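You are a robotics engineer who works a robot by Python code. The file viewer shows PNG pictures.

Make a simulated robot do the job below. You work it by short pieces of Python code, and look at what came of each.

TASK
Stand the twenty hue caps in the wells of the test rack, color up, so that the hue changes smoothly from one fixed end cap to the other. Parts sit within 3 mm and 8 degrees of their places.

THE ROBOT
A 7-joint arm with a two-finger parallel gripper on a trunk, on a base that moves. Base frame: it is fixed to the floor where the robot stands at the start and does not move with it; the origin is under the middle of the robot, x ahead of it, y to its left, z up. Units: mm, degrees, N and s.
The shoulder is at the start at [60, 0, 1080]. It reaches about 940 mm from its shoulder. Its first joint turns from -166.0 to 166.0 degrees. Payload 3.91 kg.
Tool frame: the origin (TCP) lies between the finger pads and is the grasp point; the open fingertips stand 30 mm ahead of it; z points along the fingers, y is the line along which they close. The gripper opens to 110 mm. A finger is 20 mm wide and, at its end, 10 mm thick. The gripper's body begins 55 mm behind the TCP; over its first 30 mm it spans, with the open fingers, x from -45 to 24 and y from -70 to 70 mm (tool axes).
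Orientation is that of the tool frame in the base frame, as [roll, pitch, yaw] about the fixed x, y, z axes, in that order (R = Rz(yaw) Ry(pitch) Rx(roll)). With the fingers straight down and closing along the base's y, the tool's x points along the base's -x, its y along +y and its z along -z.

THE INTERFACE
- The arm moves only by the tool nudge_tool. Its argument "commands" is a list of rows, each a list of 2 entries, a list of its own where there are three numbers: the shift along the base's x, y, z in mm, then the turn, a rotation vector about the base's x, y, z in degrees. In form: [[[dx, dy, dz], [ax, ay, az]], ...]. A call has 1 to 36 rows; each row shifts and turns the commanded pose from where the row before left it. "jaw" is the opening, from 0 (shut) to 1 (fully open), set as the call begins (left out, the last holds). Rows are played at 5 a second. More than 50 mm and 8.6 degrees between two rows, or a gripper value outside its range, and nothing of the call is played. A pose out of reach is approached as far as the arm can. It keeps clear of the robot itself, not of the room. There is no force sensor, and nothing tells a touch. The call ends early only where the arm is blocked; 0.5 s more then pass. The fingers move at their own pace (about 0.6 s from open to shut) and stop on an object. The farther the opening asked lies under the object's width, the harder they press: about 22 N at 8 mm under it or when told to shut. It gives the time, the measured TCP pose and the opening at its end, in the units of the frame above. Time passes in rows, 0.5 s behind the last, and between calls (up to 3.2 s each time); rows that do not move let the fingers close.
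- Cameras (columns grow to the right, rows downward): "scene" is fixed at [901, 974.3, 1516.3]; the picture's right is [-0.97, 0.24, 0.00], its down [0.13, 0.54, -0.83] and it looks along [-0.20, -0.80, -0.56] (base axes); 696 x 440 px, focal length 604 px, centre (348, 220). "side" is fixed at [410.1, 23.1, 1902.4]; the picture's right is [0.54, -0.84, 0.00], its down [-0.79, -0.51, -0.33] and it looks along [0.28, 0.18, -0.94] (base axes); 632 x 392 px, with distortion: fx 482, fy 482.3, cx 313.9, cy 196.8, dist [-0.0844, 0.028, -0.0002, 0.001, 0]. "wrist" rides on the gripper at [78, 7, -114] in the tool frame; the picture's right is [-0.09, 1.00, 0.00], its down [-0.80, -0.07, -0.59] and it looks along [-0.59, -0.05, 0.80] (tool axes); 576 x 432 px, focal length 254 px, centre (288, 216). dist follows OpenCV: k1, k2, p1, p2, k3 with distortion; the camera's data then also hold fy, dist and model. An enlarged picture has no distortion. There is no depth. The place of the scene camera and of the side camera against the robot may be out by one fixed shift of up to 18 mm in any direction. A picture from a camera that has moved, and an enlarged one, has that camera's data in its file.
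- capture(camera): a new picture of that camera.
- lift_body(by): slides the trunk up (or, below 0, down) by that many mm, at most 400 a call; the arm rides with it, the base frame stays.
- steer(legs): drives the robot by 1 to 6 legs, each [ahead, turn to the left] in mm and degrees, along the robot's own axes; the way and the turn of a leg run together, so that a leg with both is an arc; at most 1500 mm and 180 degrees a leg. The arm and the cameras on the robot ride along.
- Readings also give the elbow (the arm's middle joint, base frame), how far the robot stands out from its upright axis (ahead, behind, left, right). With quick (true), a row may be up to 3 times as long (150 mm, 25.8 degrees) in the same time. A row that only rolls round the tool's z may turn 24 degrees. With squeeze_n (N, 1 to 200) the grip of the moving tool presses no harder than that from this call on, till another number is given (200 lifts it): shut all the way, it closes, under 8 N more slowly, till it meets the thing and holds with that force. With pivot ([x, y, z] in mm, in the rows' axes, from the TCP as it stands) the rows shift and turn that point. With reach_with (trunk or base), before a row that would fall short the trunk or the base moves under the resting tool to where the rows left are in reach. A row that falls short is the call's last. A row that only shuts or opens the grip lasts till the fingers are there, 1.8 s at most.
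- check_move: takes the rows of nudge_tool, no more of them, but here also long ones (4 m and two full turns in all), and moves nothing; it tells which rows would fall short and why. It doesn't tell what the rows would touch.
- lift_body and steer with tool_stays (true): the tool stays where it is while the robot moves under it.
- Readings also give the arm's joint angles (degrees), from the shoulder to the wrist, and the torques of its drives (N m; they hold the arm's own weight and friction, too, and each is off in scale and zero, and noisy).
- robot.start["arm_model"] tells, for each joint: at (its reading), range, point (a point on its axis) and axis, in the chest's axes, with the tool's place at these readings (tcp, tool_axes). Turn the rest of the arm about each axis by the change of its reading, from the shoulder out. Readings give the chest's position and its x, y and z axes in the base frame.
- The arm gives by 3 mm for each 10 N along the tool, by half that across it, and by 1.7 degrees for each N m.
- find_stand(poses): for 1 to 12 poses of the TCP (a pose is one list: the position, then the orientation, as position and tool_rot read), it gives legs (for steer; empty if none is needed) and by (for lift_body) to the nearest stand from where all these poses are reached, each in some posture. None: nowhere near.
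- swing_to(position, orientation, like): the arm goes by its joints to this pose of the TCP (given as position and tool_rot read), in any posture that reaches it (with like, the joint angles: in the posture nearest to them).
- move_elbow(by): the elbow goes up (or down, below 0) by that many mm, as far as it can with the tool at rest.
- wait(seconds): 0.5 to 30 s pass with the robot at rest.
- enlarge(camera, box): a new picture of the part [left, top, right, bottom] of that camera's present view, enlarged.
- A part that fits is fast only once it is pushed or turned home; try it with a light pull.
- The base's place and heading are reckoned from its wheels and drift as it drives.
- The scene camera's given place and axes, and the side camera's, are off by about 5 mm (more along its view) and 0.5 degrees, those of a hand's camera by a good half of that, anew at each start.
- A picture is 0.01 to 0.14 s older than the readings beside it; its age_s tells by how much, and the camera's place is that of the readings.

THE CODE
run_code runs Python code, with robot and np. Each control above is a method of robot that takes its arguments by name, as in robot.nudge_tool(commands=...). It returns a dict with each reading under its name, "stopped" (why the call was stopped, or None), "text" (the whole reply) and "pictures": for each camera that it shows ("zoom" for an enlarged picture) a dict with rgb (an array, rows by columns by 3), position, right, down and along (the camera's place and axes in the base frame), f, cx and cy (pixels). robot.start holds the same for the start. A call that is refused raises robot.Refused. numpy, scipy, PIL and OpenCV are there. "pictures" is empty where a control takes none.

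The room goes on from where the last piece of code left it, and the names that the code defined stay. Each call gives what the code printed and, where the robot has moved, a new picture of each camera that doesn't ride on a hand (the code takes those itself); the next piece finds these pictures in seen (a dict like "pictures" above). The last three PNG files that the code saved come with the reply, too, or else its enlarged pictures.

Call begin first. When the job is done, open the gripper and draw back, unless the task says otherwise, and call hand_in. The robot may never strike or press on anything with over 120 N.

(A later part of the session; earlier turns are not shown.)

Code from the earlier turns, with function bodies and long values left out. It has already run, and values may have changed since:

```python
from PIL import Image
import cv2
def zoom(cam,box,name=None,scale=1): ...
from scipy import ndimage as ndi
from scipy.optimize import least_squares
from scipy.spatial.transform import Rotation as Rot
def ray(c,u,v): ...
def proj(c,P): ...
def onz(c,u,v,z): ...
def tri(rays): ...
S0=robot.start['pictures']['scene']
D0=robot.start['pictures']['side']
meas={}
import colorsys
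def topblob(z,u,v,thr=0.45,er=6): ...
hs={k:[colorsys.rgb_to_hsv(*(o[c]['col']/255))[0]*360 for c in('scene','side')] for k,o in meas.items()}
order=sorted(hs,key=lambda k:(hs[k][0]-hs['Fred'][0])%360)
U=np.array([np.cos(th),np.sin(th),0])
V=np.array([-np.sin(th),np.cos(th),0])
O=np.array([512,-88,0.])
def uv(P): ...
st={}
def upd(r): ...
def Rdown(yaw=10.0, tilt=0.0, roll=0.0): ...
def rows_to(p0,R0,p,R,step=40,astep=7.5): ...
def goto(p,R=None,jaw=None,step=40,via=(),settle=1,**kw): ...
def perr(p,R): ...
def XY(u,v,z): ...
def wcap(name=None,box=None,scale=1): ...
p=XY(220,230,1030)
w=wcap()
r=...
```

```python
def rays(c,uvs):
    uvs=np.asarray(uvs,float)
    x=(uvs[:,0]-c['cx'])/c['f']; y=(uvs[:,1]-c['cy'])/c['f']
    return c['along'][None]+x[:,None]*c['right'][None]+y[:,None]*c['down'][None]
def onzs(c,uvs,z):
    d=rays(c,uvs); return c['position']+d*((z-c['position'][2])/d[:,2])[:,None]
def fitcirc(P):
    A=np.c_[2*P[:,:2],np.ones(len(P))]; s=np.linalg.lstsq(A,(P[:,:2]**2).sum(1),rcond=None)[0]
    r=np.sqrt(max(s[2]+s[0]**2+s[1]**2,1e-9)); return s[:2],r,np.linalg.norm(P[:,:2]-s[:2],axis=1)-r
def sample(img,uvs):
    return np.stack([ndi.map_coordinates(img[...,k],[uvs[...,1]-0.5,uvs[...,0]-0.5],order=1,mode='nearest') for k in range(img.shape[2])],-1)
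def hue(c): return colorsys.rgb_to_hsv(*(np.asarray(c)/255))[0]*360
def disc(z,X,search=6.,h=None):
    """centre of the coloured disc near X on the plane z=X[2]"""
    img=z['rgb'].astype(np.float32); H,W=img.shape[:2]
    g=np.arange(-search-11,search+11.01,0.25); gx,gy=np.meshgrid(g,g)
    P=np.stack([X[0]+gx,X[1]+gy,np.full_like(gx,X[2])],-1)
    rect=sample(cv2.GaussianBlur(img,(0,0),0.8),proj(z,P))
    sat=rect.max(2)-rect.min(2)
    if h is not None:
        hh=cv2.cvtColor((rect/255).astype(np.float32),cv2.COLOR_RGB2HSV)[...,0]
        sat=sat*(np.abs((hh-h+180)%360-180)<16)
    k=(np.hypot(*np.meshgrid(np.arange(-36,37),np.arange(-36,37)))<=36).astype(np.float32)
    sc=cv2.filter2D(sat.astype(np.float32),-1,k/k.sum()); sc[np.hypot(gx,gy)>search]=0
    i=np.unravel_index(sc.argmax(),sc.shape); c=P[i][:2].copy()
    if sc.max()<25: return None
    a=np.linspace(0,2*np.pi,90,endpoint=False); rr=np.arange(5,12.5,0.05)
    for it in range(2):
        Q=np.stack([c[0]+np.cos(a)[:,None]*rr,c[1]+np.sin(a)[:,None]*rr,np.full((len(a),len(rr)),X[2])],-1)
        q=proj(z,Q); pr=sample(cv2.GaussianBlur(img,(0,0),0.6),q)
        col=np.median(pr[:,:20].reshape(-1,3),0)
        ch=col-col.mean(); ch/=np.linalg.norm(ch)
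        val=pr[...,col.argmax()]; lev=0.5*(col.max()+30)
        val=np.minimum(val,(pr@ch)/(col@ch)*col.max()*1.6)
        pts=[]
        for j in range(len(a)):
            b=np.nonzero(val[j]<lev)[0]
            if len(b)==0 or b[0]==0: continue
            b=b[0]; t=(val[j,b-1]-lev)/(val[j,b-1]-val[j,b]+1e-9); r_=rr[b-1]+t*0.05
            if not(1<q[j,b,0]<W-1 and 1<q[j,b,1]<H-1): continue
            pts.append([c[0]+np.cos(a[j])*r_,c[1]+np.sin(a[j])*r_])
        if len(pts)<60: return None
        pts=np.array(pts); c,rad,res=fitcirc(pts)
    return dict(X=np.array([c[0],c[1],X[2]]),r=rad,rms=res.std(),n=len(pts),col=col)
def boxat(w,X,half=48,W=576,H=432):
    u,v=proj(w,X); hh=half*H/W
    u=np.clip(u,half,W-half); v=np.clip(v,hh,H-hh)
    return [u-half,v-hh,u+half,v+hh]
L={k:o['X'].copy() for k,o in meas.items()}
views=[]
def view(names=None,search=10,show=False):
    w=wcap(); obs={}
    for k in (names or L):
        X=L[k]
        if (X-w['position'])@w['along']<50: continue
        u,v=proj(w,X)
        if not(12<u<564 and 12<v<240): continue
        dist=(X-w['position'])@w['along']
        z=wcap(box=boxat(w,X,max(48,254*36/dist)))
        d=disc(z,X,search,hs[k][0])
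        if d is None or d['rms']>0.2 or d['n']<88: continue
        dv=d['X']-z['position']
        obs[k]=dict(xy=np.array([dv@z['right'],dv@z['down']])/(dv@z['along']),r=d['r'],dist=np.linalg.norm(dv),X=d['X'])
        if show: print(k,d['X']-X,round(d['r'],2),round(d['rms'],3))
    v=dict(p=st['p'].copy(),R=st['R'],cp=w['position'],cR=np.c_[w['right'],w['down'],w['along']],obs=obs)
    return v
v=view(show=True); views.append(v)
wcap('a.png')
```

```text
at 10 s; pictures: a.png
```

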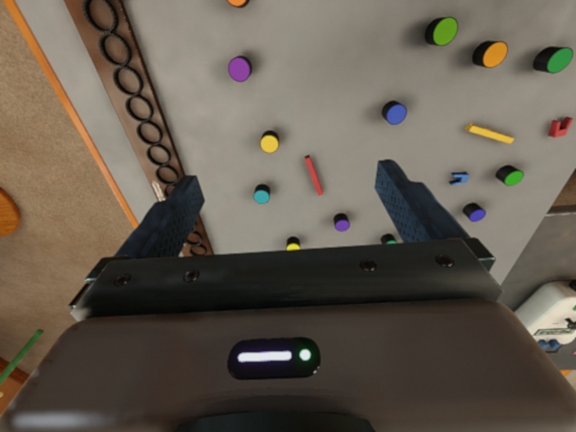

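```python
w=wcap()
for k,p in dict(purple=(239.5,69),amber=(269,142),cyan=(261,196),royal=(395,113),ygreen=(443,31),violet=(342,224),indigo=(476,214)).items():
    print(k,proj(w,L[k]),p,onz(w,*p,L[k][2])-L[k])
k='purple'; z=wcap(box=boxat(w,L[k])); print(disc(z,L[k],10,hs[k][0]), disc(z,L[k],20,hs[k][0]))
```

```text
purple [249.949  50.411] (239.5, 69) [15.41  -9.742  0.   ]
amber [279.605 130.764] (269, 142) [ 13.208 -10.759   0.   ]
cyan [270.251 187.449] (261, 196) [ 13.3   -11.027   0.   ]
royal [412.083  98.735] (395, 113) [ 14.715 -12.435   0.   ]
ygreen [465.646   9.025] (443, 31) [ 15.955 -12.258   0.   ]
violet [352.902 217.619] (342, 224) [ 11.951 -12.252   0.   ]
indigo [491.43  206.275] (476, 214) [ 13.653 -13.555   0.   ]
None {'X': array([645.217, 125.657, 873.435]), 'r': np.float64(9.49906182175071), 'rms': np.float64(0.019864097920437807), 'n': 90, 'col': array([117.014,  51.996, 134.398], dtype=float32)}
at 10 s; pictures: 098_zoom.png
```

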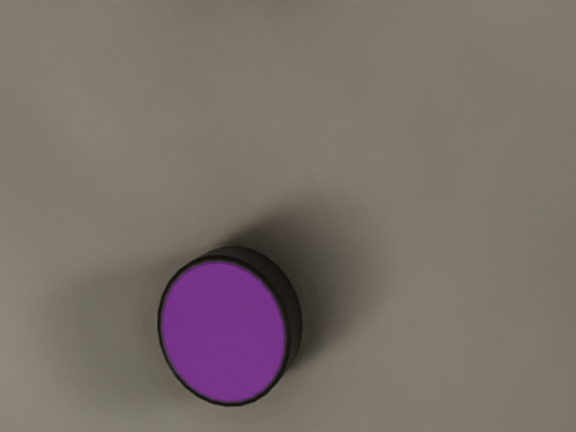

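```python
L={k:o['X']+np.array([14.5,-11,0]) for k,o in meas.items()}
views=[view(show=True)]
poses=[(150,150,1000,10,0,0),(130,380,1030,10,0,0),(220,380,1020,60,0,0),(300,330,1000,110,0,0),(330,250,1030,10,10,0),(300,200,1010,-45,0,0),(220,200,1030,-90,0,0)]
for (u,v_,z,yaw,tilt,roll) in poses:
    r=goto(XY(u,v_,z),Rdown(yaw,tilt,roll),settle=3)
    vw=view(); views.append(vw); print(perr(XY(u,v_,z),Rdown(yaw,tilt,roll)),r['joint angles'],list(vw['obs']))
wcap('a.png')
```

```text
purple [1.769 0.916 0.   ] 9.51 0.019
amber [1.416 0.775 0.   ] 9.55 0.018
cyan [0.747 0.68  0.   ] 9.53 0.029
violet [0.911 0.147 0.   ] 9.57 0.045
indigo [1.968 1.288 0.   ] 9.69 0.091
green [2.076 1.813 0.   ] 9.71 0.084
royal [1.859 0.808 0.   ] 9.56 0.034
ygreen [1.896 1.175 0.   ] 9.58 0.031
orange2 [1.868 1.509 0.   ] 9.64 0.039
green2 [1.9   2.237 0.   ] 9.66 0.048
(array([-1.574, -1.968, -0.6  ]), array([ 0.098,  0.017, -0.1  ])) [-9.9, 10.4, -12.2, 129.6, 3.4, 40.2, -4.8] ['Fred', 'orange', 'purple', 'amber', 'royal', 'ygreen']
(array([ 0.861, -0.301, -0.8  ]), array([-0.197, -0.035, -0.1  ])) [-33.1, 13.1, 0.1, 119.0, -0.3, 48.0, 33.4] ['lime', 'orange', 'purple', 'royal', 'ygreen', 'orange2', 'teal', 'blue', 'red']
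(array([1.229, 3.67 , 1.5  ]), array([0.05 , 0.087, 0.   ])) [-21.0, 23.9, 8.0, 104.4, -4.0, 52.0, -19.2] ['cyan', 'yellow', 'violet', 'magenta', 'skyblue', 'green', 'royal', 'ygreen', 'orange2', 'teal', 'redor', 'blue']
(array([-1.038, -2.481, -1.6  ]), array([-0.222,  0.025,  0.2  ])) [-7.4, 32.9, 15.5, 94.6, -10.4, 54.1, -73.5] ['violet', 'magenta', 'seagreen', 'skyblue', 'indigo', 'royal', 'orange2']
(array([-0.075,  0.994,  1.4  ]), array([-0.124, -0.428,  0.065])) [-17.3, 26.9, -8.8, 98.4, 2.8, 44.8, 7.9] ['cyan', 'yellow', 'violet', 'magenta', 'skyblue', 'indigo']
(array([ 0.887,  0.444, -0.7  ]), array([ 0.142,  0.283, -0.1  ])) [-20.0, 29.6, -20.4, 99.2, 12.6, 53.7, 49.5] ['purple', 'amber', 'cyan', 'violet', 'magenta']
(array([-0.728, -0.264,  0.7  ]), array([ 0.1, -0.1,  0.1])) [-32.9, 18.5, -32.2, 114.5, 12.8, 50.3, 93.7] ['orange', 'purple', 'amber', 'cyan', 'yellow', 'red']
at 25 s; pictures: scene, side, a.png
```

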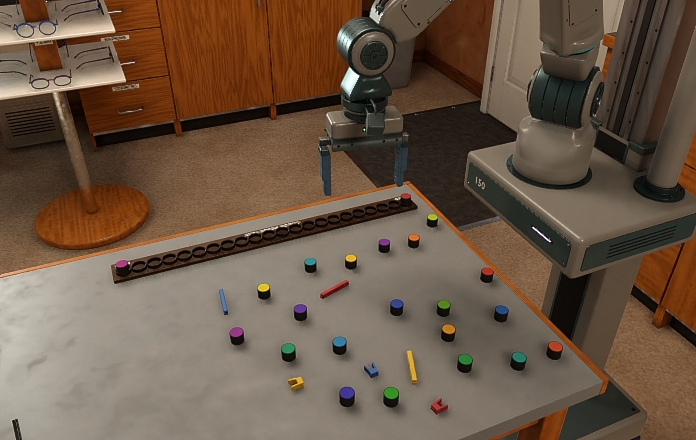

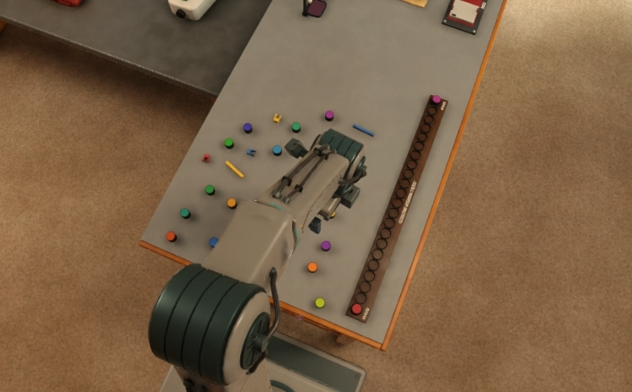

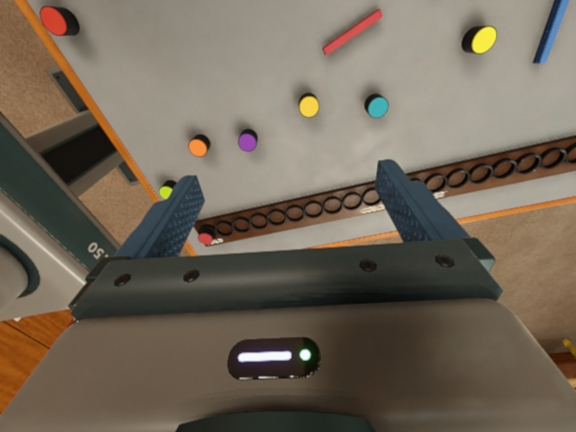

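```python
poses=[(260,220,1000,-130,0,0),(380,220,1030,-80,0,0),(440,170,1050,-30,10,0),(440,130,1020,10,12,0),(400,260,980,10,0,0),(250,300,980,10,0,0),(100,130,1010,10,0,0),(110,200,1060,-30,0,0),(100,420,1060,40,0,0),(200,430,990,30,0,0),(200,280,1100,10,-10,0)]
for (u,v_,z,yaw,tilt,roll) in poses:
    r=goto(XY(u,v_,z),Rdown(yaw,tilt,roll),settle=3)
    vw=view(); views.append(vw); print(perr(XY(u,v_,z),Rdown(yaw,tilt,roll)),r['joint angles'],list(vw['obs']))
names=list(L)
Cn=np.mean([v['R'].inv().apply(v['cp']-v['p']) for v in views],0)
CRn=Rot.from_matrix([v['R'].inv().as_matrix()@v['cR'] for v in views]).mean()
print(Cn,np.std([v['R'].inv().apply(v['cp']-v['p']) for v in views],0),CRn.as_matrix())
print(np.std([(Rot.from_matrix(v['R'].inv().as_matrix()@v['cR'])*CRn.inv()).as_rotvec(degrees=True) for v in views],0))
```

```text
(array([ 0.953,  1.294, -0.2  ]), array([ 0.116,  0.294, -0.   ])) [-38.2, 29.3, -39.5, 107.8, 23.6, 51.5, 127.3] ['orange', 'purple', 'amber', 'cyan', 'royal', 'ygreen', 'orange2', 'blue']
(array([-0.624, -2.544,  1.   ]), array([-0.145, -0.33 , -0.099])) [-22.0, 39.9, -25.9, 79.0, 17.8, 64.9, 83.9] ['Fmag', 'lime', 'orange', 'purple', 'amber', 'cyan', 'yellow', 'violet']
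(array([ 0.805, -0.223, -1.9  ]), array([-0.206,  0.234, -0.052])) [-13.0, 43.2, -17.5, 67.9, 5.9, 62.9, 38.4] ['Fmag']
(array([-0.441,  0.87 ,  1.7  ]), array([ 0.244, -0.262, -0.058])) [0.0, 40.7, -4.2, 75.7, 4.6, 51.4, -5.4] ['Fmag', 'yellow', 'magenta']
(array([-2.375,  1.891, -0.9  ]), array([-0.232,  0.162, -0.1  ])) [-12.2, 44.9, -4.2, 74.5, 3.2, 60.9, 7.8] ['cyan', 'yellow', 'violet', 'magenta', 'seagreen', 'skyblue', 'indigo']
(array([ 1.393, -2.254,  0.   ]), array([0.295, 0.053, 0.3  ])) [-19.5, 26.8, -3.4, 107.4, 2.6, 45.9, 14.3] ['purple', 'amber', 'violet', 'skyblue', 'green', 'royal', 'orange2', 'green2']
(array([ 0.093,  0.71 , -1.5  ]), array([-0.051,  0.296, -0.3  ])) [-4.9, 3.2, -9.9, 136.8, 0.9, 40.2, -5.6] ['Fred', 'lime', 'orange', 'purple', 'amber', 'royal', 'ygreen', 'orange2', 'red']
(array([-0.499,  0.637,  1.5  ]), array([-0.1  , -0.173, -0.   ])) [-11.7, -1.4, -3.9, 131.0, -0.3, 50.2, 47.9] ['Fred', 'lime', 'orange', 'purple', 'amber', 'cyan', 'violet', 'magenta', 'seagreen', 'skyblue', 'royal', 'ygreen']
(array([-0.049,  0.916,  1.7  ]), array([-0.077, -0.064, -0.2  ])) [-27.6, 10.4, 14.1, 117.1, -3.3, 52.8, 13.5] ['orange', 'purple', 'amber', 'cyan', 'yellow', 'ygreen', 'orange2', 'green2', 'teal', 'redor', 'blue', 'red']
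(array([ 0.907, -1.497, -1.8  ]), array([0.223, 0.014, 0.3  ])) [-28.0, 27.3, 6.9, 104.9, -3.9, 47.9, 16.3] ['amber', 'cyan', 'skyblue', 'green', 'royal', 'ygreen', 'orange2', 'green2', 'teal']
(array([-1.64 , -1.376,  1.2  ]), array([ 0.08 ,  0.116, -0.117])) [-14.8, 15.2, 0.5, 103.3, 2.8, 71.2, 14.2] ['Fred', 'orange', 'purple', 'amber', 'cyan', 'skyblue', 'royal', 'ygreen', 'orange2', 'green2', 'teal', 'blue']
[  78.409    6.522 -114.596] [1.029 0.763 0.703] [[-0.088 -0.801 -0.592]
 [ 0.996 -0.071 -0.053]
 [ 0.    -0.594  0.804]]
[0.077 0.079 0.094]
at 46 s; pictures: scene, side, 306_zoom.png, 307_zoom.png, 308_zoom.png
```

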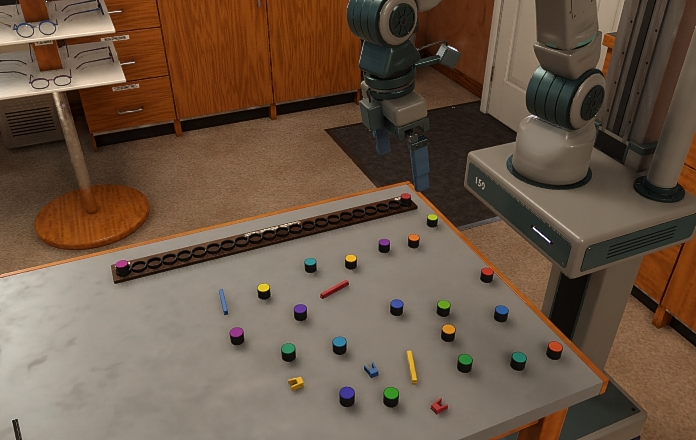

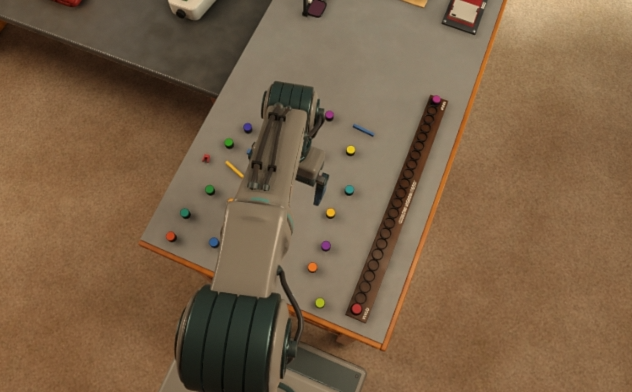

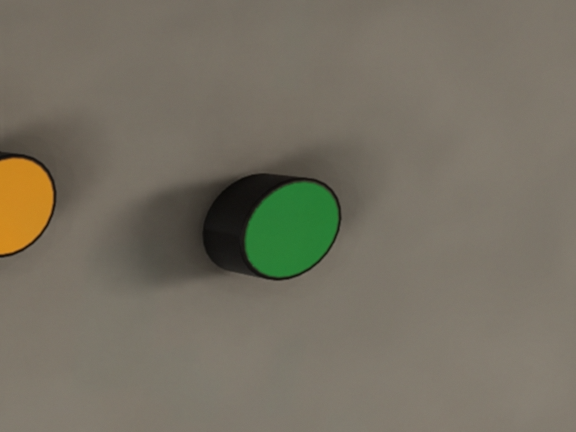

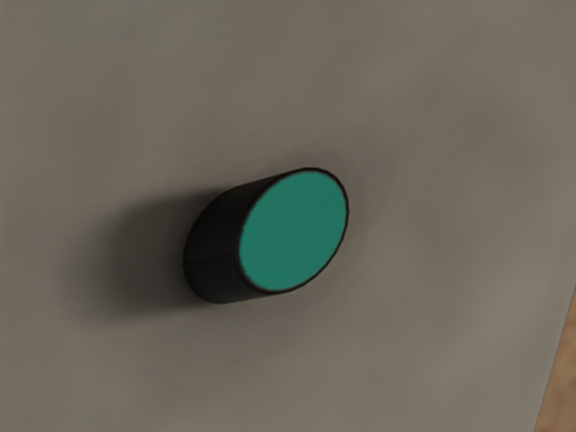

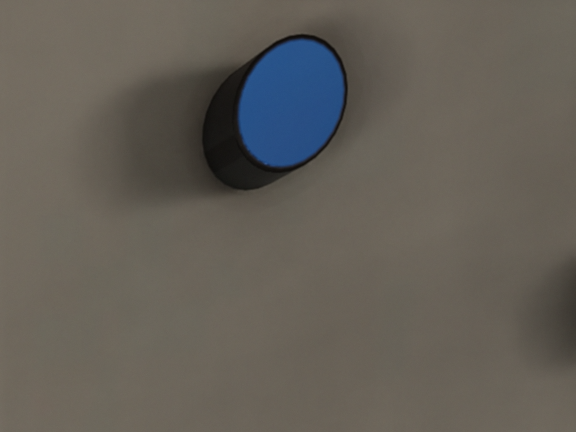

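```python
nv=len(views); nl=len(names)
def unpack(x):
    C=x[:3]; CR=Rot.from_rotvec(x[3:6],degrees=True)*CRn; fs=x[6]; zc,zf=x[7:9]
    XYs=x[9:9+2*nl].reshape(-1,2); vp=x[9+2*nl:].reshape(-1,6)
    Lm={k:np.array([*XYs[i],zf if k[0]=='F' else zc]) for i,k in enumerate(names)}
    return C,CR,fs,Lm,vp
def resid(x,parts=False):
    C,CR,fs,Lm,vp=unpack(x); A=[];B=[];Cc=[]
    for v,d in zip(views,vp):
        R=Rot.from_rotvec(d[3:],degrees=True)*v['R']; p=v['p']+d[:3]
        cp=p+R.apply(C); cR=(R*CR).as_matrix()
        for k,o in v['obs'].items():
            q=(Lm[k]-cp)@cR; A+=list((q[:2]/q[2]*fs-o['xy'])*254/0.05)
        B+=list(d[:3]/0.7)+list(d[3:]/0.08)
        Cc+=list((p+R.apply(Cn)-v['cp'])/0.7)+list((R*CRn*Rot.from_matrix(v['cR']).inv()).as_rotvec(degrees=True)/0.08)
    if parts: return np.array(A),np.array(B),np.array(Cc)
    return np.r_[A,B,Cc,(fs-1)/0.01]
x0=np.r_[Cn,0,0,0,1,872,882,np.array([L[k][:2] for k in names]).ravel(),np.zeros(6*nv)]
sol=least_squares(resid,x0,loss='soft_l1',f_scale=2)
C,CR,fs,Lm,vp=unpack(sol.x)
A,B,Cc=resid(sol.x,True)
cov=np.linalg.inv(sol.jac.T@sol.jac)
print(sol.x[:9],np.sqrt(np.diag(cov))[:9])
print('px rms',A.std()*0.05,np.abs(A).max()*0.05,'pose',(B.reshape(-1,6).std(0)),Cc.reshape(-1,6).std(0))
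print(vp)
for k in order: print(k,Lm[k],uv(Lm[k]),Lm[k]-meas[k]['X'])
print(np.linalg.norm(Lm['Fmag']-Lm['Fred'])/21)
```

```text
[  78.198    7.767 -114.621    0.068   -0.039    0.007    1.     869.852  877.725] [0.212 0.192 1.74  0.016 0.02  0.055 0.    1.843 1.849]
px rms 0.0076585355164405094 0.022044743271862677 pose [0.584 1.091 0.65  0.604 0.657 0.956] [0.872 0.933 0.796 0.49  0.564 0.698]
[[ 0.112 -0.278 -0.393 -0.09  -0.012 -0.051]
 [ 0.244  0.389  0.024 -0.039 -0.03   0.047]
 [ 0.152  0.529  0.47  -0.068 -0.     0.016]
 [-0.471 -1.875 -0.477 -0.009  0.017  0.031]
 [-0.322  0.14   0.466  0.07   0.001 -0.027]
 [ 0.659 -0.578 -0.245 -0.035 -0.042 -0.061]
 [-0.243 -0.389  0.122 -0.001 -0.014 -0.009]
 [ 0.03  -0.716 -0.244 -0.029  0.071 -0.143]
 [-0.719 -1.708  0.123 -0.051 -0.015 -0.167]
 [-0.138  0.1   -0.463  0.026  0.004  0.033]
 [-0.33   0.083  0.497  0.047  0.014  0.041]
 [-0.466  0.249 -0.329  0.089  0.049 -0.004]
 [ 0.454 -1.325  0.234  0.045 -0.001 -0.095]
 [-0.729  0.587 -0.016  0.01   0.127  0.006]
 [ 0.406  0.584  0.186  0.059 -0.118  0.141]
 [-0.506 -0.217 -0.049  0.034  0.047  0.026]
 [-0.54  -1.183 -0.975 -0.04  -0.031  0.13 ]
 [-0.441  0.309  1.159  0.014  0.089  0.015]
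 [ 0.305  0.513 -0.103  0.035 -0.032  0.051]]
Fred [564.061  -2.138 877.725] [ 66.179  75.517 877.725] [ 17.074 -10.425  -4.764]
red [499.888 247.105 869.852] [ 46.263 332.117 869.852] [16.762 -8.073 -1.603]
redor [475.963 430.661 869.852] [ 54.575 517.039 869.852] [16.886 -7.234  0.358]
orange [589.864 125.227 869.852] [113.707 196.467 869.852] [17.221 -9.112 -3.328]
orange2 [614.411 360.669 869.852] [178.765 424.069 869.852] [17.284 -7.581 -1.015]
amber [716.537 157.917 869.852] [244.133 206.664 869.852] [18.109 -9.097 -3.465]
yellow [874.222 200.23  869.852] [406.769 220.953 869.852] [19.165 -9.187 -3.778]
lime [533.656  70.423 869.852] [ 48.837 152.256 869.852] [16.862 -9.569 -3.698]
ygreen [601.719 307.485 869.852] [157.032 373.897 869.852] [17.241 -7.835 -1.495]
green [733.881 455.768 869.852] [312.934 496.978 869.852] [17.785 -7.289 -0.701]
green2 [613.618 423.077 869.852] [188.822 485.666 869.852] [17.323 -7.273 -0.354]
seagreen [855.973 343.175 869.852] [413.62  364.894 869.852] [18.728 -7.946 -2.219]
teal [537.041 437.228 869.852] [115.865 512.901 869.852] [17.005 -7.255  0.098]
cyan [787.071 150.823 869.852] [312.363 187.43  869.852] [18.602 -9.334 -3.783]
skyblue [780.382 347.39  869.852] [339.91  382.172 869.852] [18.186 -7.786 -1.802]
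blue [517.982 340.433 869.852] [ 80.287 420.885 869.852] [16.927 -7.606 -0.738]
royal [673.487 288.462 869.852] [224.405 342.701 869.852] [17.678 -8.069 -1.982]
indigo [791.514 441.338 869.852] [367.186 472.759 869.852] [18.125 -7.364 -1.107]
violet [824.433 263.856 869.852] [368.785 292.257 869.852] [18.644 -8.577 -2.959]
purple [646.512 126.4   869.852] [169.699 187.785 869.852] [17.563 -9.343 -3.583]
magenta [926.265 292.363 869.852] [474.021 302.648 869.852] [19.352 -8.512 -3.16 ]
Fmag [1102.145   91.291  877.725] [612.313  74.089 877.725] [ 21.917 -11.211  -5.888]
26.006435508552954
at 46 s; pictures: none, as the robot has not moved
```

```python
L={k:v.copy() for k,v in Lm.items()}
ax=(L['Fmag']-L['Fred']); ax/=np.linalg.norm(ax); ryaw=np.degrees(np.arctan2(ax[1],ax[0])); print(ryaw)
def well(i): return L['Fred']+(L['Fmag']-L['Fred'])*i/21
def toolcam(z):
    c=dict(z); M=CR.as_matrix(); c['position']=C.copy(); c['right'],c['down'],c['along']=M.T; return c
def posedcam(z,p,R):
    c=dict(z); M=(R*CR).as_matrix(); c['position']=p+R.apply(C); c['right'],c['down'],c['along']=M.T; return c
p=well(3); p[2]=990
r=goto(p,Rdown(ryaw),settle=3)
w=wcap('a.png',scale=1.5)
fl=wcap('b.png',[140,150,236,222],1.5); fr=wcap('c.png',[345,135,441,207],1.5)
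t=toolcam(fl); print(proj(t,[[10,-55.1,30],[-10,-55.1,30],[10,-65.1,30]])*1.5)
t=toolcam(fr); print(proj(t,[[10,55.1,30],[-10,55.1,30],[10,65.1,30]])*1.5)
```

```text
9.850179095846368
[[525.84  207.979]
 [604.862 447.701]
 [386.647 219.235]]
[[278.805 213.757]
 [246.56  471.226]
 [429.887 201.54 ]]
at 48 s; pictures: scene, side, a.png, b.png, c.png
```

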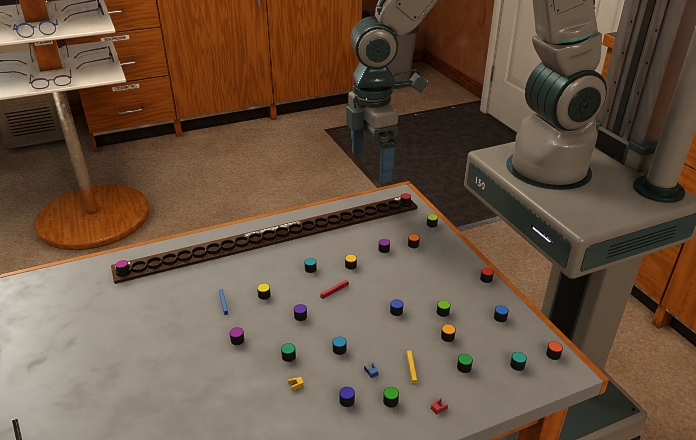

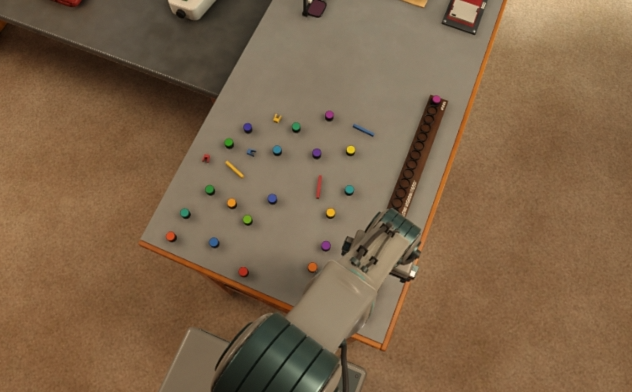

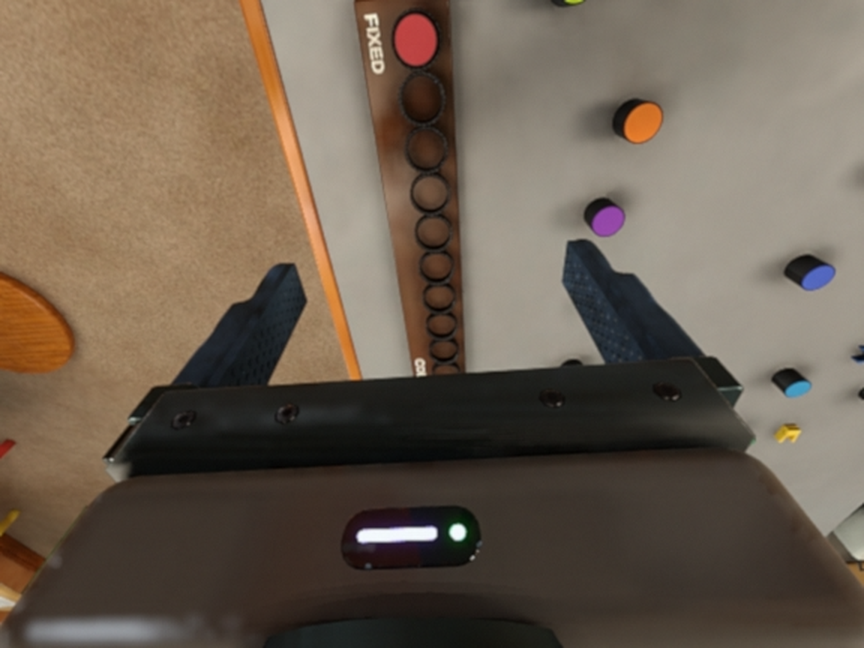

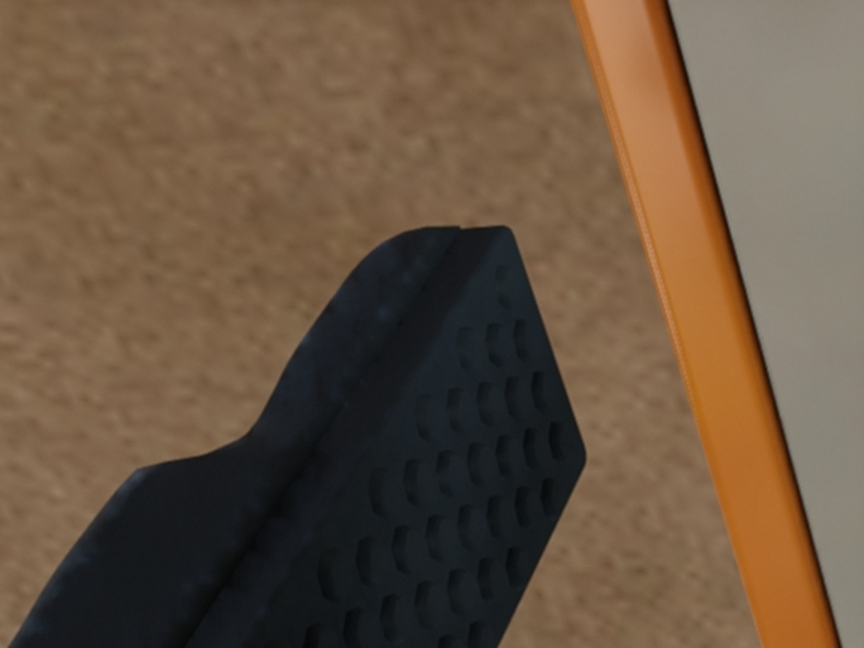

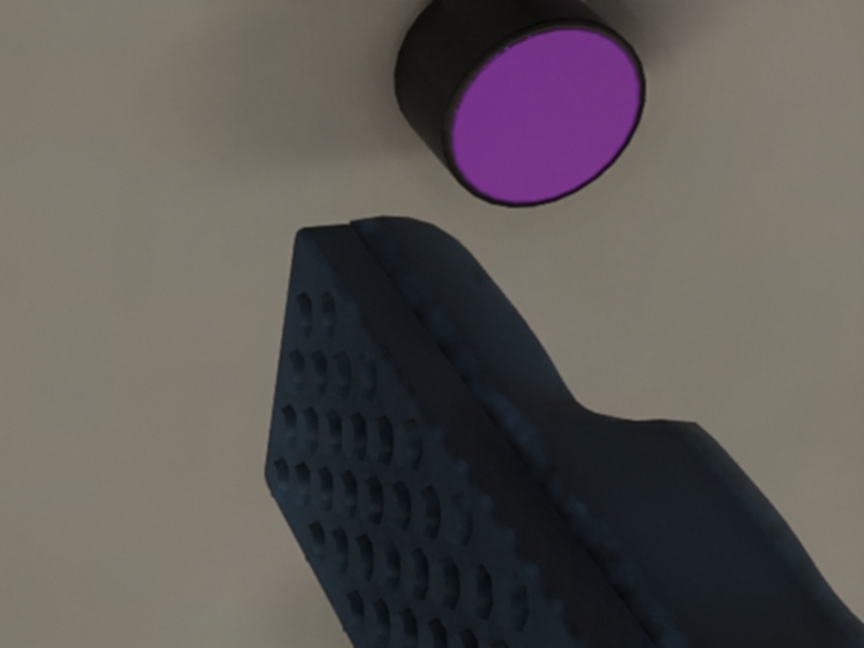

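```python
def fres(x):
    dx,dy,zt_,hw=x
    a=proj(toolcam(fl),[[dx+hw,dy-55.1,zt_],[dx-hw,dy-55.1,zt_]])*1.5-np.array([[510,225],[587,461]])
    b=proj(toolcam(fr),[[dx+hw,dy+55.1,zt_],[dx-hw,dy+55.1,zt_]])*1.5-np.array([[297,228],[264,477]])
    return np.r_[a.ravel(),b.ravel()]
s=least_squares(fres,[0,0,30,10]); print(s.x,s.fun)
def locate(vw):
    """tool pose from the caps seen in a view"""
    def f(d):
        R=Rot.from_rotvec(d[3:],degrees=True)*vw['R']; p=vw['p']+d[:3]
        cp=p+R.apply(C); cR=(R*CR).as_matrix(); A=[]
        for k,o in vw['obs'].items():
            q=(L[k]-cp)@cR; A+=list((q[:2]/q[2]-o['xy'])*254/0.02)
        return np.r_[A,d[:3]/0.8,d[3:]/0.08,(p+R.apply(Cn)-vw['cp'])/0.7,(R*CRn*Rot.from_matrix(vw['cR']).inv()).as_rotvec(degrees=True)/0.08]
    s=least_squares(f,np.zeros(6),loss='soft_l1',f_scale=2); d=s.x
    return vw['p']+d[:3],Rot.from_rotvec(d[3:],degrees=True)*vw['R'],s.fun[:-12]*0.02
vw=view(search=4); pT,RT,res=locate(vw); print(pT,st['p'],res,list(vw['obs']))
def circ(c,r,z,n=120):
    a=np.linspace(0,2*np.pi,n); return np.c_[c[0]+r*np.cos(a),c[1]+r*np.sin(a),np.full(n,z)]
def overlay(z,cam,curves,name,scale=2,gain=1.0,gamma=1.0,dots=True):
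    im=cv2.resize(z['rgb'],None,fx=scale,fy=scale,interpolation=cv2.INTER_CUBIC).astype(float)/255
    im=(np.clip(im*gain,0,1)**gamma*255).astype(np.uint8).copy()
    for P,col in curves:
        q=proj(cam,P)*scale-0.5
        if dots:
            for a in q[::2]: cv2.circle(im,(int(round(a[0]*16)),int(round(a[1]*16))),16,col,-1,cv2.LINE_AA,4)
        else: cv2.polylines(im,[(q*16).astype(np.int32)],False,col,1,cv2.LINE_AA,4)
    if name: Image.fromarray(im).save(name)
    return im
z=wcap(box=boxat(w,L['purple']-[0,0,8])); cam=posedcam(z,pT,RT); k=L['purple']
overlay(z,cam,[(circ(k,10.5,k[2]),(0,255,0)),(circ(k,10.5,k[2]-18),(255,0,0))],'a.png',gamma=0.6)
z=wcap(box=boxat(w,well(3)-[0,0,12])); cam=posedcam(z,pT,RT); zf=L['Fred'][2]-18
overlay(z,cam,[c for i in (2,3,4) for c in [(circ(well(i),11.5,zf),(0,255,0)),(circ(well(i),11.5,zf+6),(255,0,0)),(circ(well(i),13,zf+6),(255,255,0))]],'b.png',gamma=0.6)
overlay(z,cam,[],'c.png',gamma=0.6)
```

```text
[ 1.042  0.1   26.284  9.562] [-0.794 -0.164  0.626 -2.805  0.028  0.403  0.187  2.442]
[642.348  12.177 990.765] [643.   12.2 990.3] [-0.002  0.005 -0.001 -0.021  0.01   0.008 -0.007  0.007] ['Fred', 'orange', 'purple', 'royal']
at 48 s; pictures: a.png, b.png, c.png
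```

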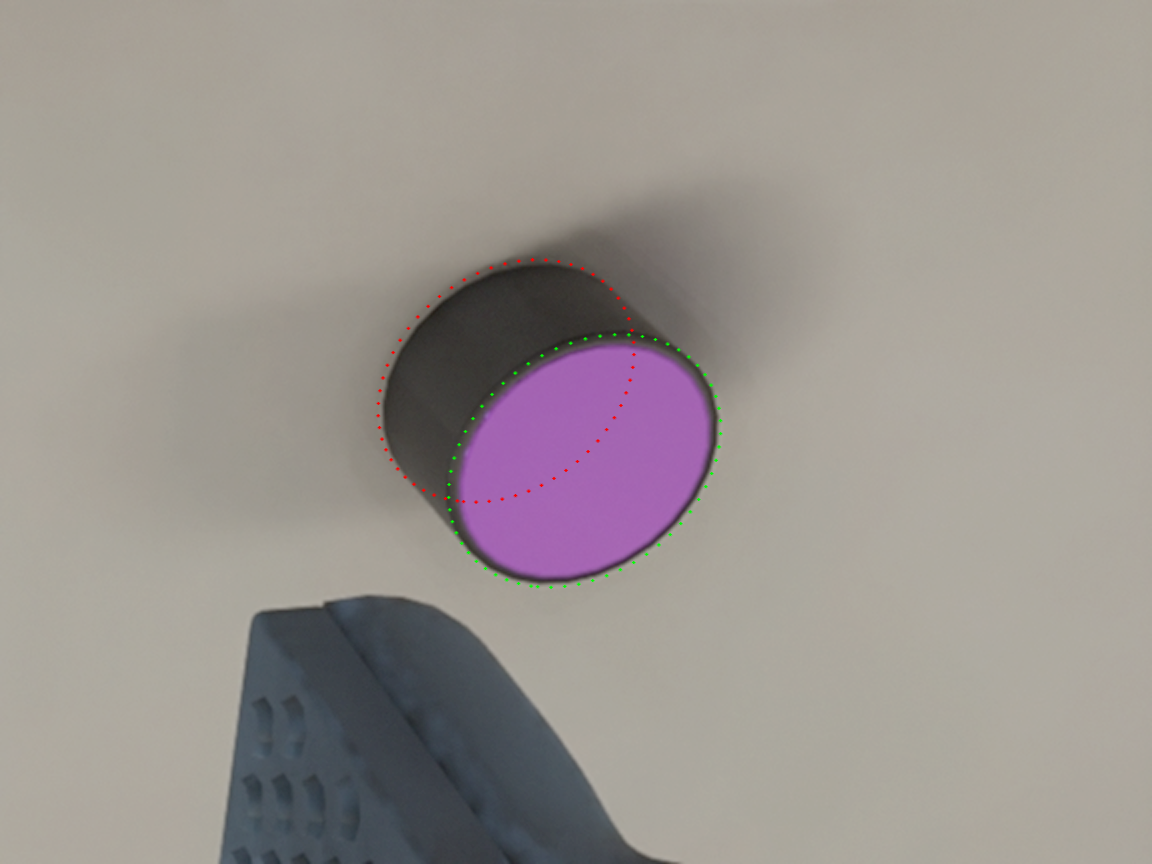

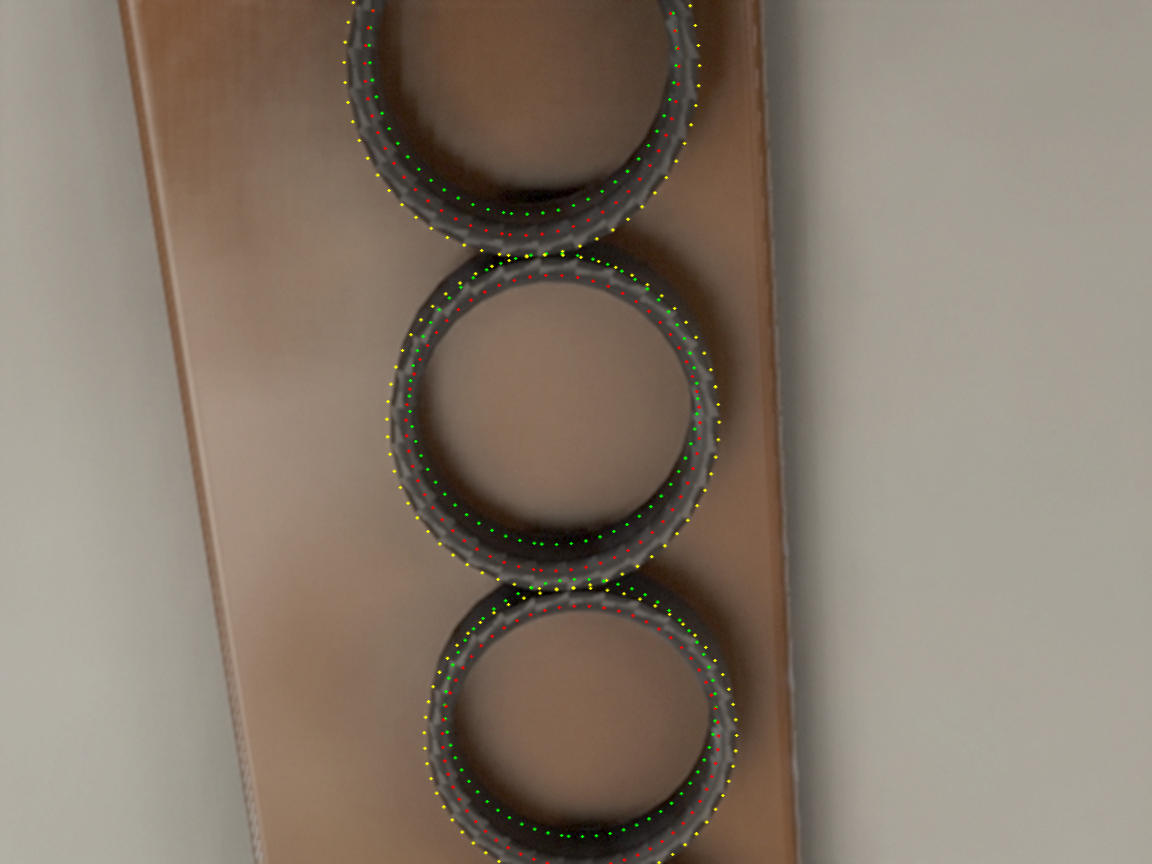

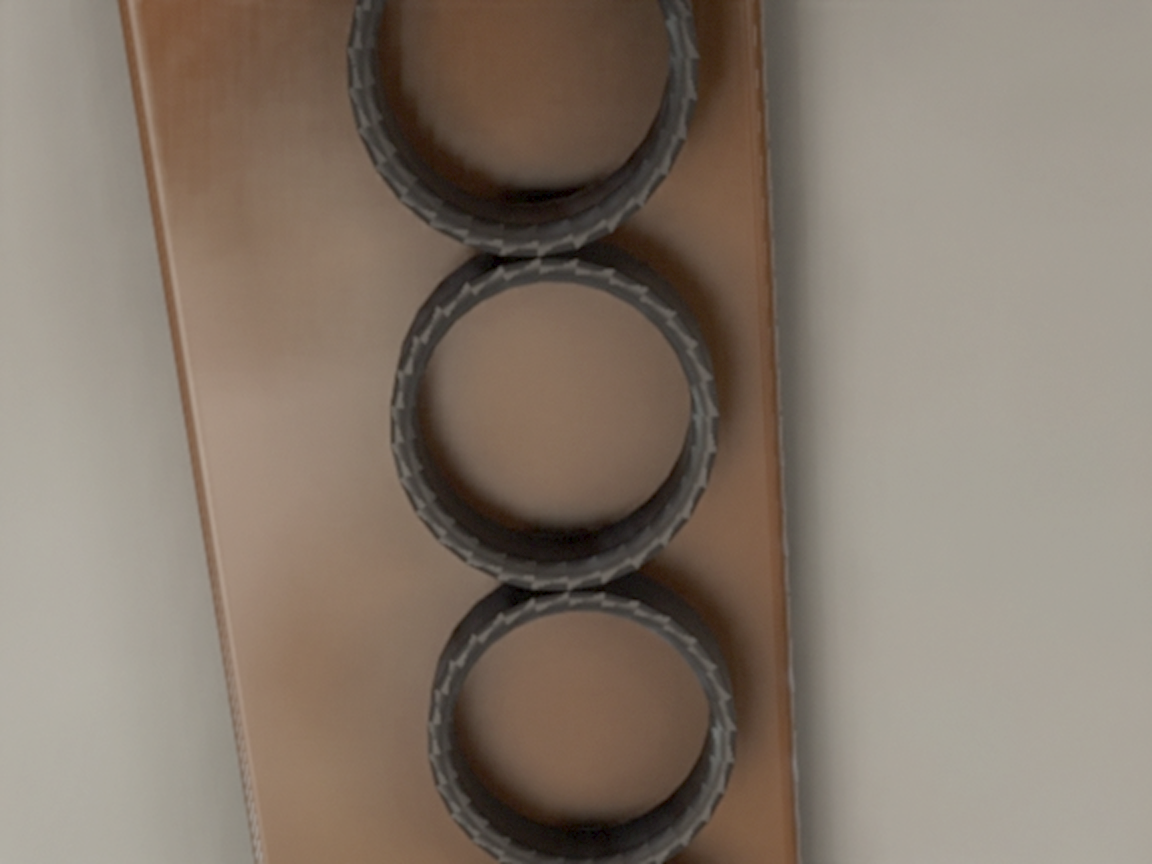

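```python
FIX={}
for cam,C0 in (('scene',S0),('side',D0)):
    M0=np.c_[C0['right'],C0['down'],C0['along']]
    obs={}
    for k in names:
        z=meas[k][cam]['z']; d=disc(z,onz(z,*meas[k][cam]['e'][0],L[k][2]),3,hs[k][0])
        if d is None or d['rms']>0.2: print('skip',cam,k); continue
        q=(d['X']-z['position'])@M0; obs[k]=q[:2]/q[2]
    def f(x):
        M=Rot.from_rotvec(x[3:],degrees=True).as_matrix()@M0; A=[]
        for k,o in obs.items():
            q=(L[k]-x[:3])@M; A+=list((q[:2]/q[2]-o)*q[2])
        return np.array(A)
    s=least_squares(f,np.r_[C0['position'],0,0,0]); print(cam,s.x[:3]-C0['position'],s.x[3:],s.fun.std(),np.abs(s.fun).max())
    FIX[cam]=(s.x[:3],Rot.from_rotvec(s.x[3:],degrees=True).as_matrix()@M0)
def fixcam(z,cam):
    c=dict(z); c['position']=FIX[cam][0]; c['right'],c['down'],c['along']=FIX[cam][1].T; return c
def fzoom(cam,X,half=58):
    C0=fixcam(S0 if cam=='scene' else D0,cam); H,W=C0['rgb'].shape[:2]
    z=robot.enlarge(camera=cam,box=[float(b) for b in boxat(C0,X,half,W,H)])['pictures']['zoom']
    return fixcam(z,cam)
z=fzoom('scene',well(20)); zf=L['Fred'][2]-18
im=overlay(z,z,[c for i in (19,21) for c in [(circ(well(i),13,zf),(0,255,0)),(circ(well(i),11,zf+7),(255,0,0)),(circ(well(i),13,zf+7),(255,255,0))]],None,scale=4,gamma=0.6)
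u,v=proj(z,well(20)-[0,0,10])*4; Image.fromarray(im[int(v)-300:int(v)+300,int(u)-600:int(u)+600]).save('a.png')
r=goto(st['p'],jaw=40/110,settle=4); print(r['finger_gap'])
fm=wcap('b.png',[240,140,336,212],2)
g=st['gap']/2; print(proj(toolcam(fm),[[10.6,-g,26.3],[-8.5,-g,26.3],[10.6,g,26.3],[-8.5,g,26.3]])*2)
k=L['indigo']; z=fzoom('scene',k)
im=overlay(z,z,[(circ(k,10.5,k[2]),(0,255,0)),(circ(k,10.5,k[2]-18),(255,0,0))],None,scale=4,gamma=0.6)
u,v=proj(z,k-[0,0,9])*4; Image.fromarray(im[int(v)-300:int(v)+300,int(u)-400:int(u)+400]).save('c.png')
```

```text
scene [16.103 -8.539  4.086] [ 0.294 -0.034  0.291] 0.043458328796555784 0.15309995048436045
side [14.867 -7.139  7.714] [-0.06   0.11  -0.279] 0.06750828771086569 0.15332680026022397
39.7
[[155.376 365.251]
 [214.916 683.247]
 [939.3   302.149]
 [945.524 628.62 ]]
at 49 s; pictures: scene, side, a.png, b.png, c.png
```

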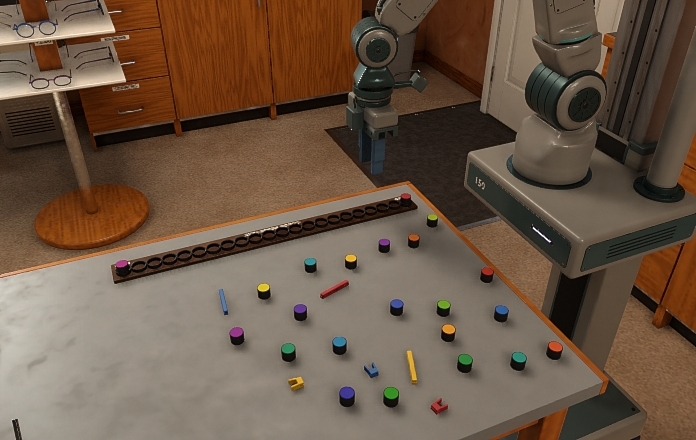

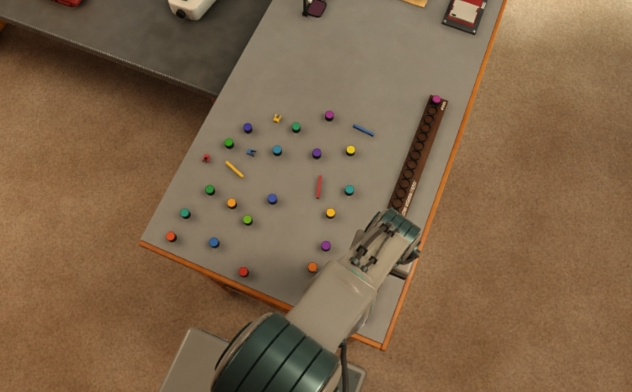

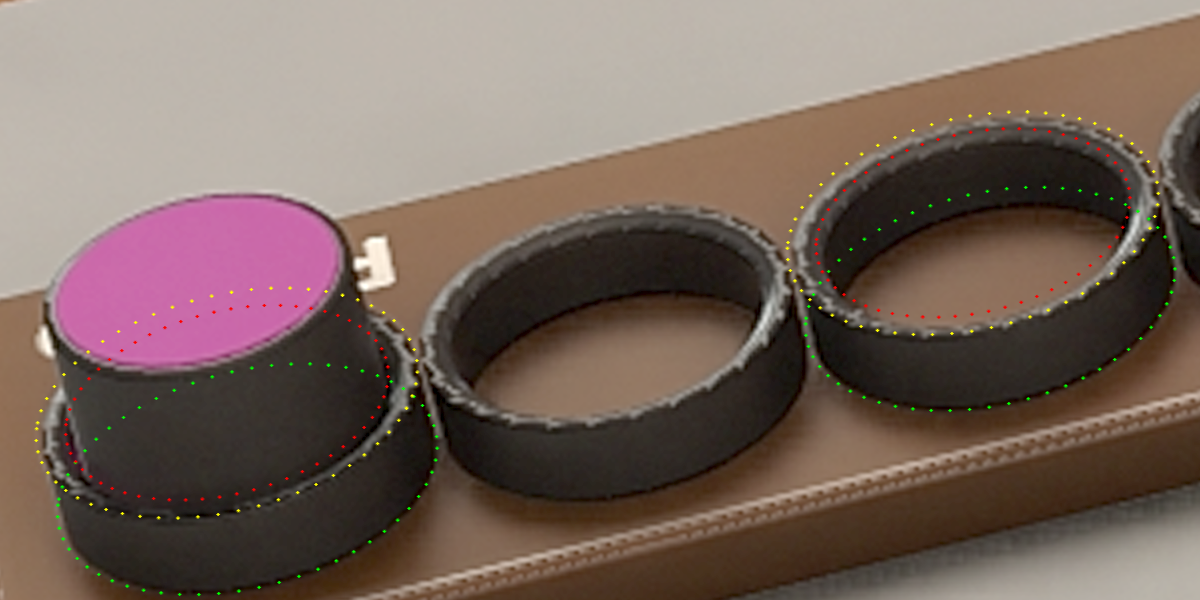

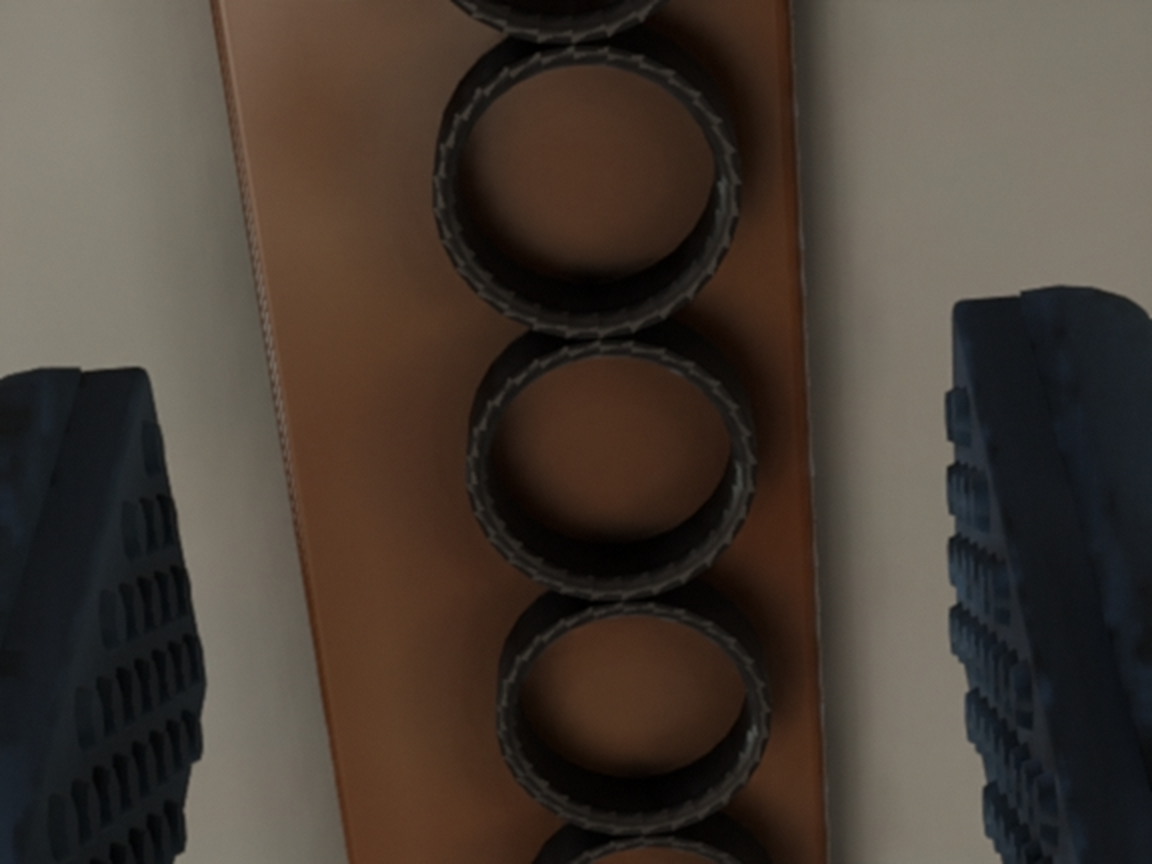

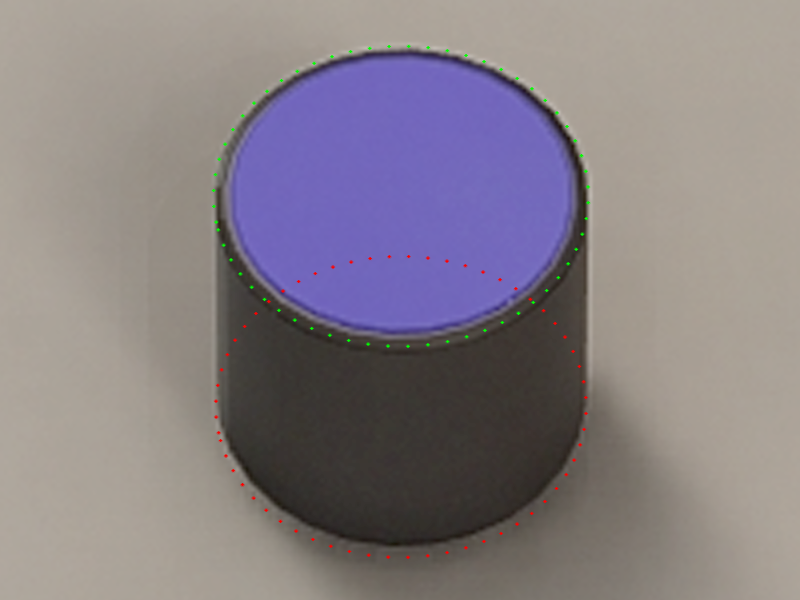

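```python
ZT=28.0; RD=9.5; ZCAP=L['red'][2]; ZSEAT=L['Fred'][2]
E=dict(p=pT.copy(),R=RT)      # my running estimate of the tool pose
def move(p,R=None,jaw=None,step=40,via=(),settle=2,**kw):
    R=E['R'] if R is None else R
    rows=[];p0,R0=E['p'],E['R']
    for qp,qR,qs in list(via)+[(p,R,step)]:
        rows+=rows_to(p0,R0,qp,qR,qs); p0,R0=np.asarray(qp,float),qR
    rows+=[[[0,0,0],[0,0,0]]]*settle
    while rows:
        a=dict(commands=rows[:36],**kw); rows=rows[36:]
        if jaw is not None: a['jaw']=jaw
        r=upd(robot.nudge_tool(**a))
        if r['stopped']: raise RuntimeError('stopped: '+r['text'])
    E['p']=np.asarray(p,float).copy(); E['R']=R
    if np.linalg.norm(st['p']-E['p']-OFF)>5: raise RuntimeError('off %s %s'%(st['p']-E['p'],r['text']))
    return r
OFF=np.zeros(3)
def grip(gap,n=3,**kw):
    return upd(robot.nudge_tool(commands=[[[0,0,0],[0,0,0]]]*n,jaw=gap/110,**kw))
def look(skip=(),search=4,maxn=6,first=()):
    """measure caps in the hand camera, predicted from E; returns observations"""
    w=wcap(); cam=posedcam(w,E['p'],E['R']); obs={}; cand=[]
    for k,X in L.items():
        if k in skip: continue
        dist=(X-cam['position'])@cam['along']
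        if dist<50: continue
        u,v=proj(cam,X); m=254*10/dist
        if m<u<576-m and m<v<245-m: cand.append((-1 if k in first else np.linalg.norm(X-cam['position']),k,dist))
    for _,k,dist in sorted(cand):
        if len(obs)>=maxn: break
        X=L[k]; z=posedcam(wcap(box=boxat(cam,X,max(48,254*30/dist))),E['p'],E['R'])
        d=disc(z,X,search,hs[k][0])
        if d is None or d['rms']>0.12 or d['n']<88: continue
        dv=d['X']-z['position']; zz=dv@z['along']
        obs[k]=dict(xy=np.array([dv@z['right'],dv@z['down']])/zz,r=d['r'],ang=d['r']/zz,X=d['X'])
    return dict(p=st['p']-OFF,R=st['R'],cp=w['position']-OFF,cR=np.c_[w['right'],w['down'],w['along']],obs=obs)
def solve(vw,use=None,sp=0.9):
    obs={k:o for k,o in vw['obs'].items() if use is None or k in use}
    def f(d):
        R=Rot.from_rotvec(d[3:],degrees=True)*vw['R']; p=vw['p']+d[:3]
        cp=p+R.apply(C); cR=(R*CR).as_matrix(); A=[];B=[]
        for k,o in obs.items():
            q=(L[k]-cp)@cR; A+=list((q[:2]/q[2]-o['xy'])*q[2]/0.04); B.append((o['ang']*q[2]-RD)/0.04)
        return np.r_[A,B,d[:3]/sp,d[3:]/0.08,(p+R.apply(Cn)-vw['cp'])/sp,(R*CRn*Rot.from_matrix(vw['cR']).inv()).as_rotvec(degrees=True)/0.08]
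    s=least_squares(f,np.zeros(6),loss='soft_l1',f_scale=2); d=s.x; n=len(obs)
    cov=np.linalg.inv(s.jac.T@s.jac)
    return vw['p']+d[:3],Rot.from_rotvec(d[3:],degrees=True)*vw['R'],dict(n=n,res=np.abs(s.fun[:2*n]).max()*0.04 if n else 0,rr=s.fun[2*n:3*n]*0.04,sd=np.sqrt(np.diag(cov))[:3],d=d)
def fix(skip=(),first=(),verbose=True,**kw):
    vw=look(skip=skip,first=first,**kw); p,R,info=solve(vw)
    if verbose: print('  fix',p-E['p'],(R*E['R'].inv()).as_rotvec(degrees=True),list(vw['obs']),'res %.3f'%info['res'],'r',info['rr'],'sd',info['sd'])
    E['p'],E['R']=p,R; return vw,info
R10=Rdown(ryaw)
k='red'; tgt=np.array([*L[k][:2],ZCAP+ZT+10])
move(tgt,R10,via=[(np.array([*L[k][:2],950]),R10,45)],step=20,jaw=36/110)
fix()
for d in ([0.5,0,0],[0.5,0,0],[-0.3,0,0],[0,0.3,0],[0,-0.3,0],[0,0,-1],[0,0,0]):
    p0=E['p'].copy(); move(E['p']+d); fix(verbose=False); print(d,E['p']-p0)
wcap('a.png',scale=1.5)
```

```text
fix [-1.042  1.278  0.211] [-0.144  0.121  0.203] ['blue', 'lime'] res 0.005 r [0.136 0.105] sd [0.065 0.134 0.083]
[0.5, 0, 0] [1.111 0.115 0.09 ]
[0.5, 0, 0] [-0.088  0.046 -0.032]
[-0.3, 0, 0] [ 0.01  -0.01   0.006]
[0, 0.3, 0] [-0.017  0.004  0.001]
[0, -0.3, 0] [-0.335 -0.971 -0.129]
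[0, 0, -1] [ 0.088  0.146 -1.029]
[0, 0, 0] [-0.009  0.012 -0.025]
at 57 s; pictures: scene, side, a.png
```

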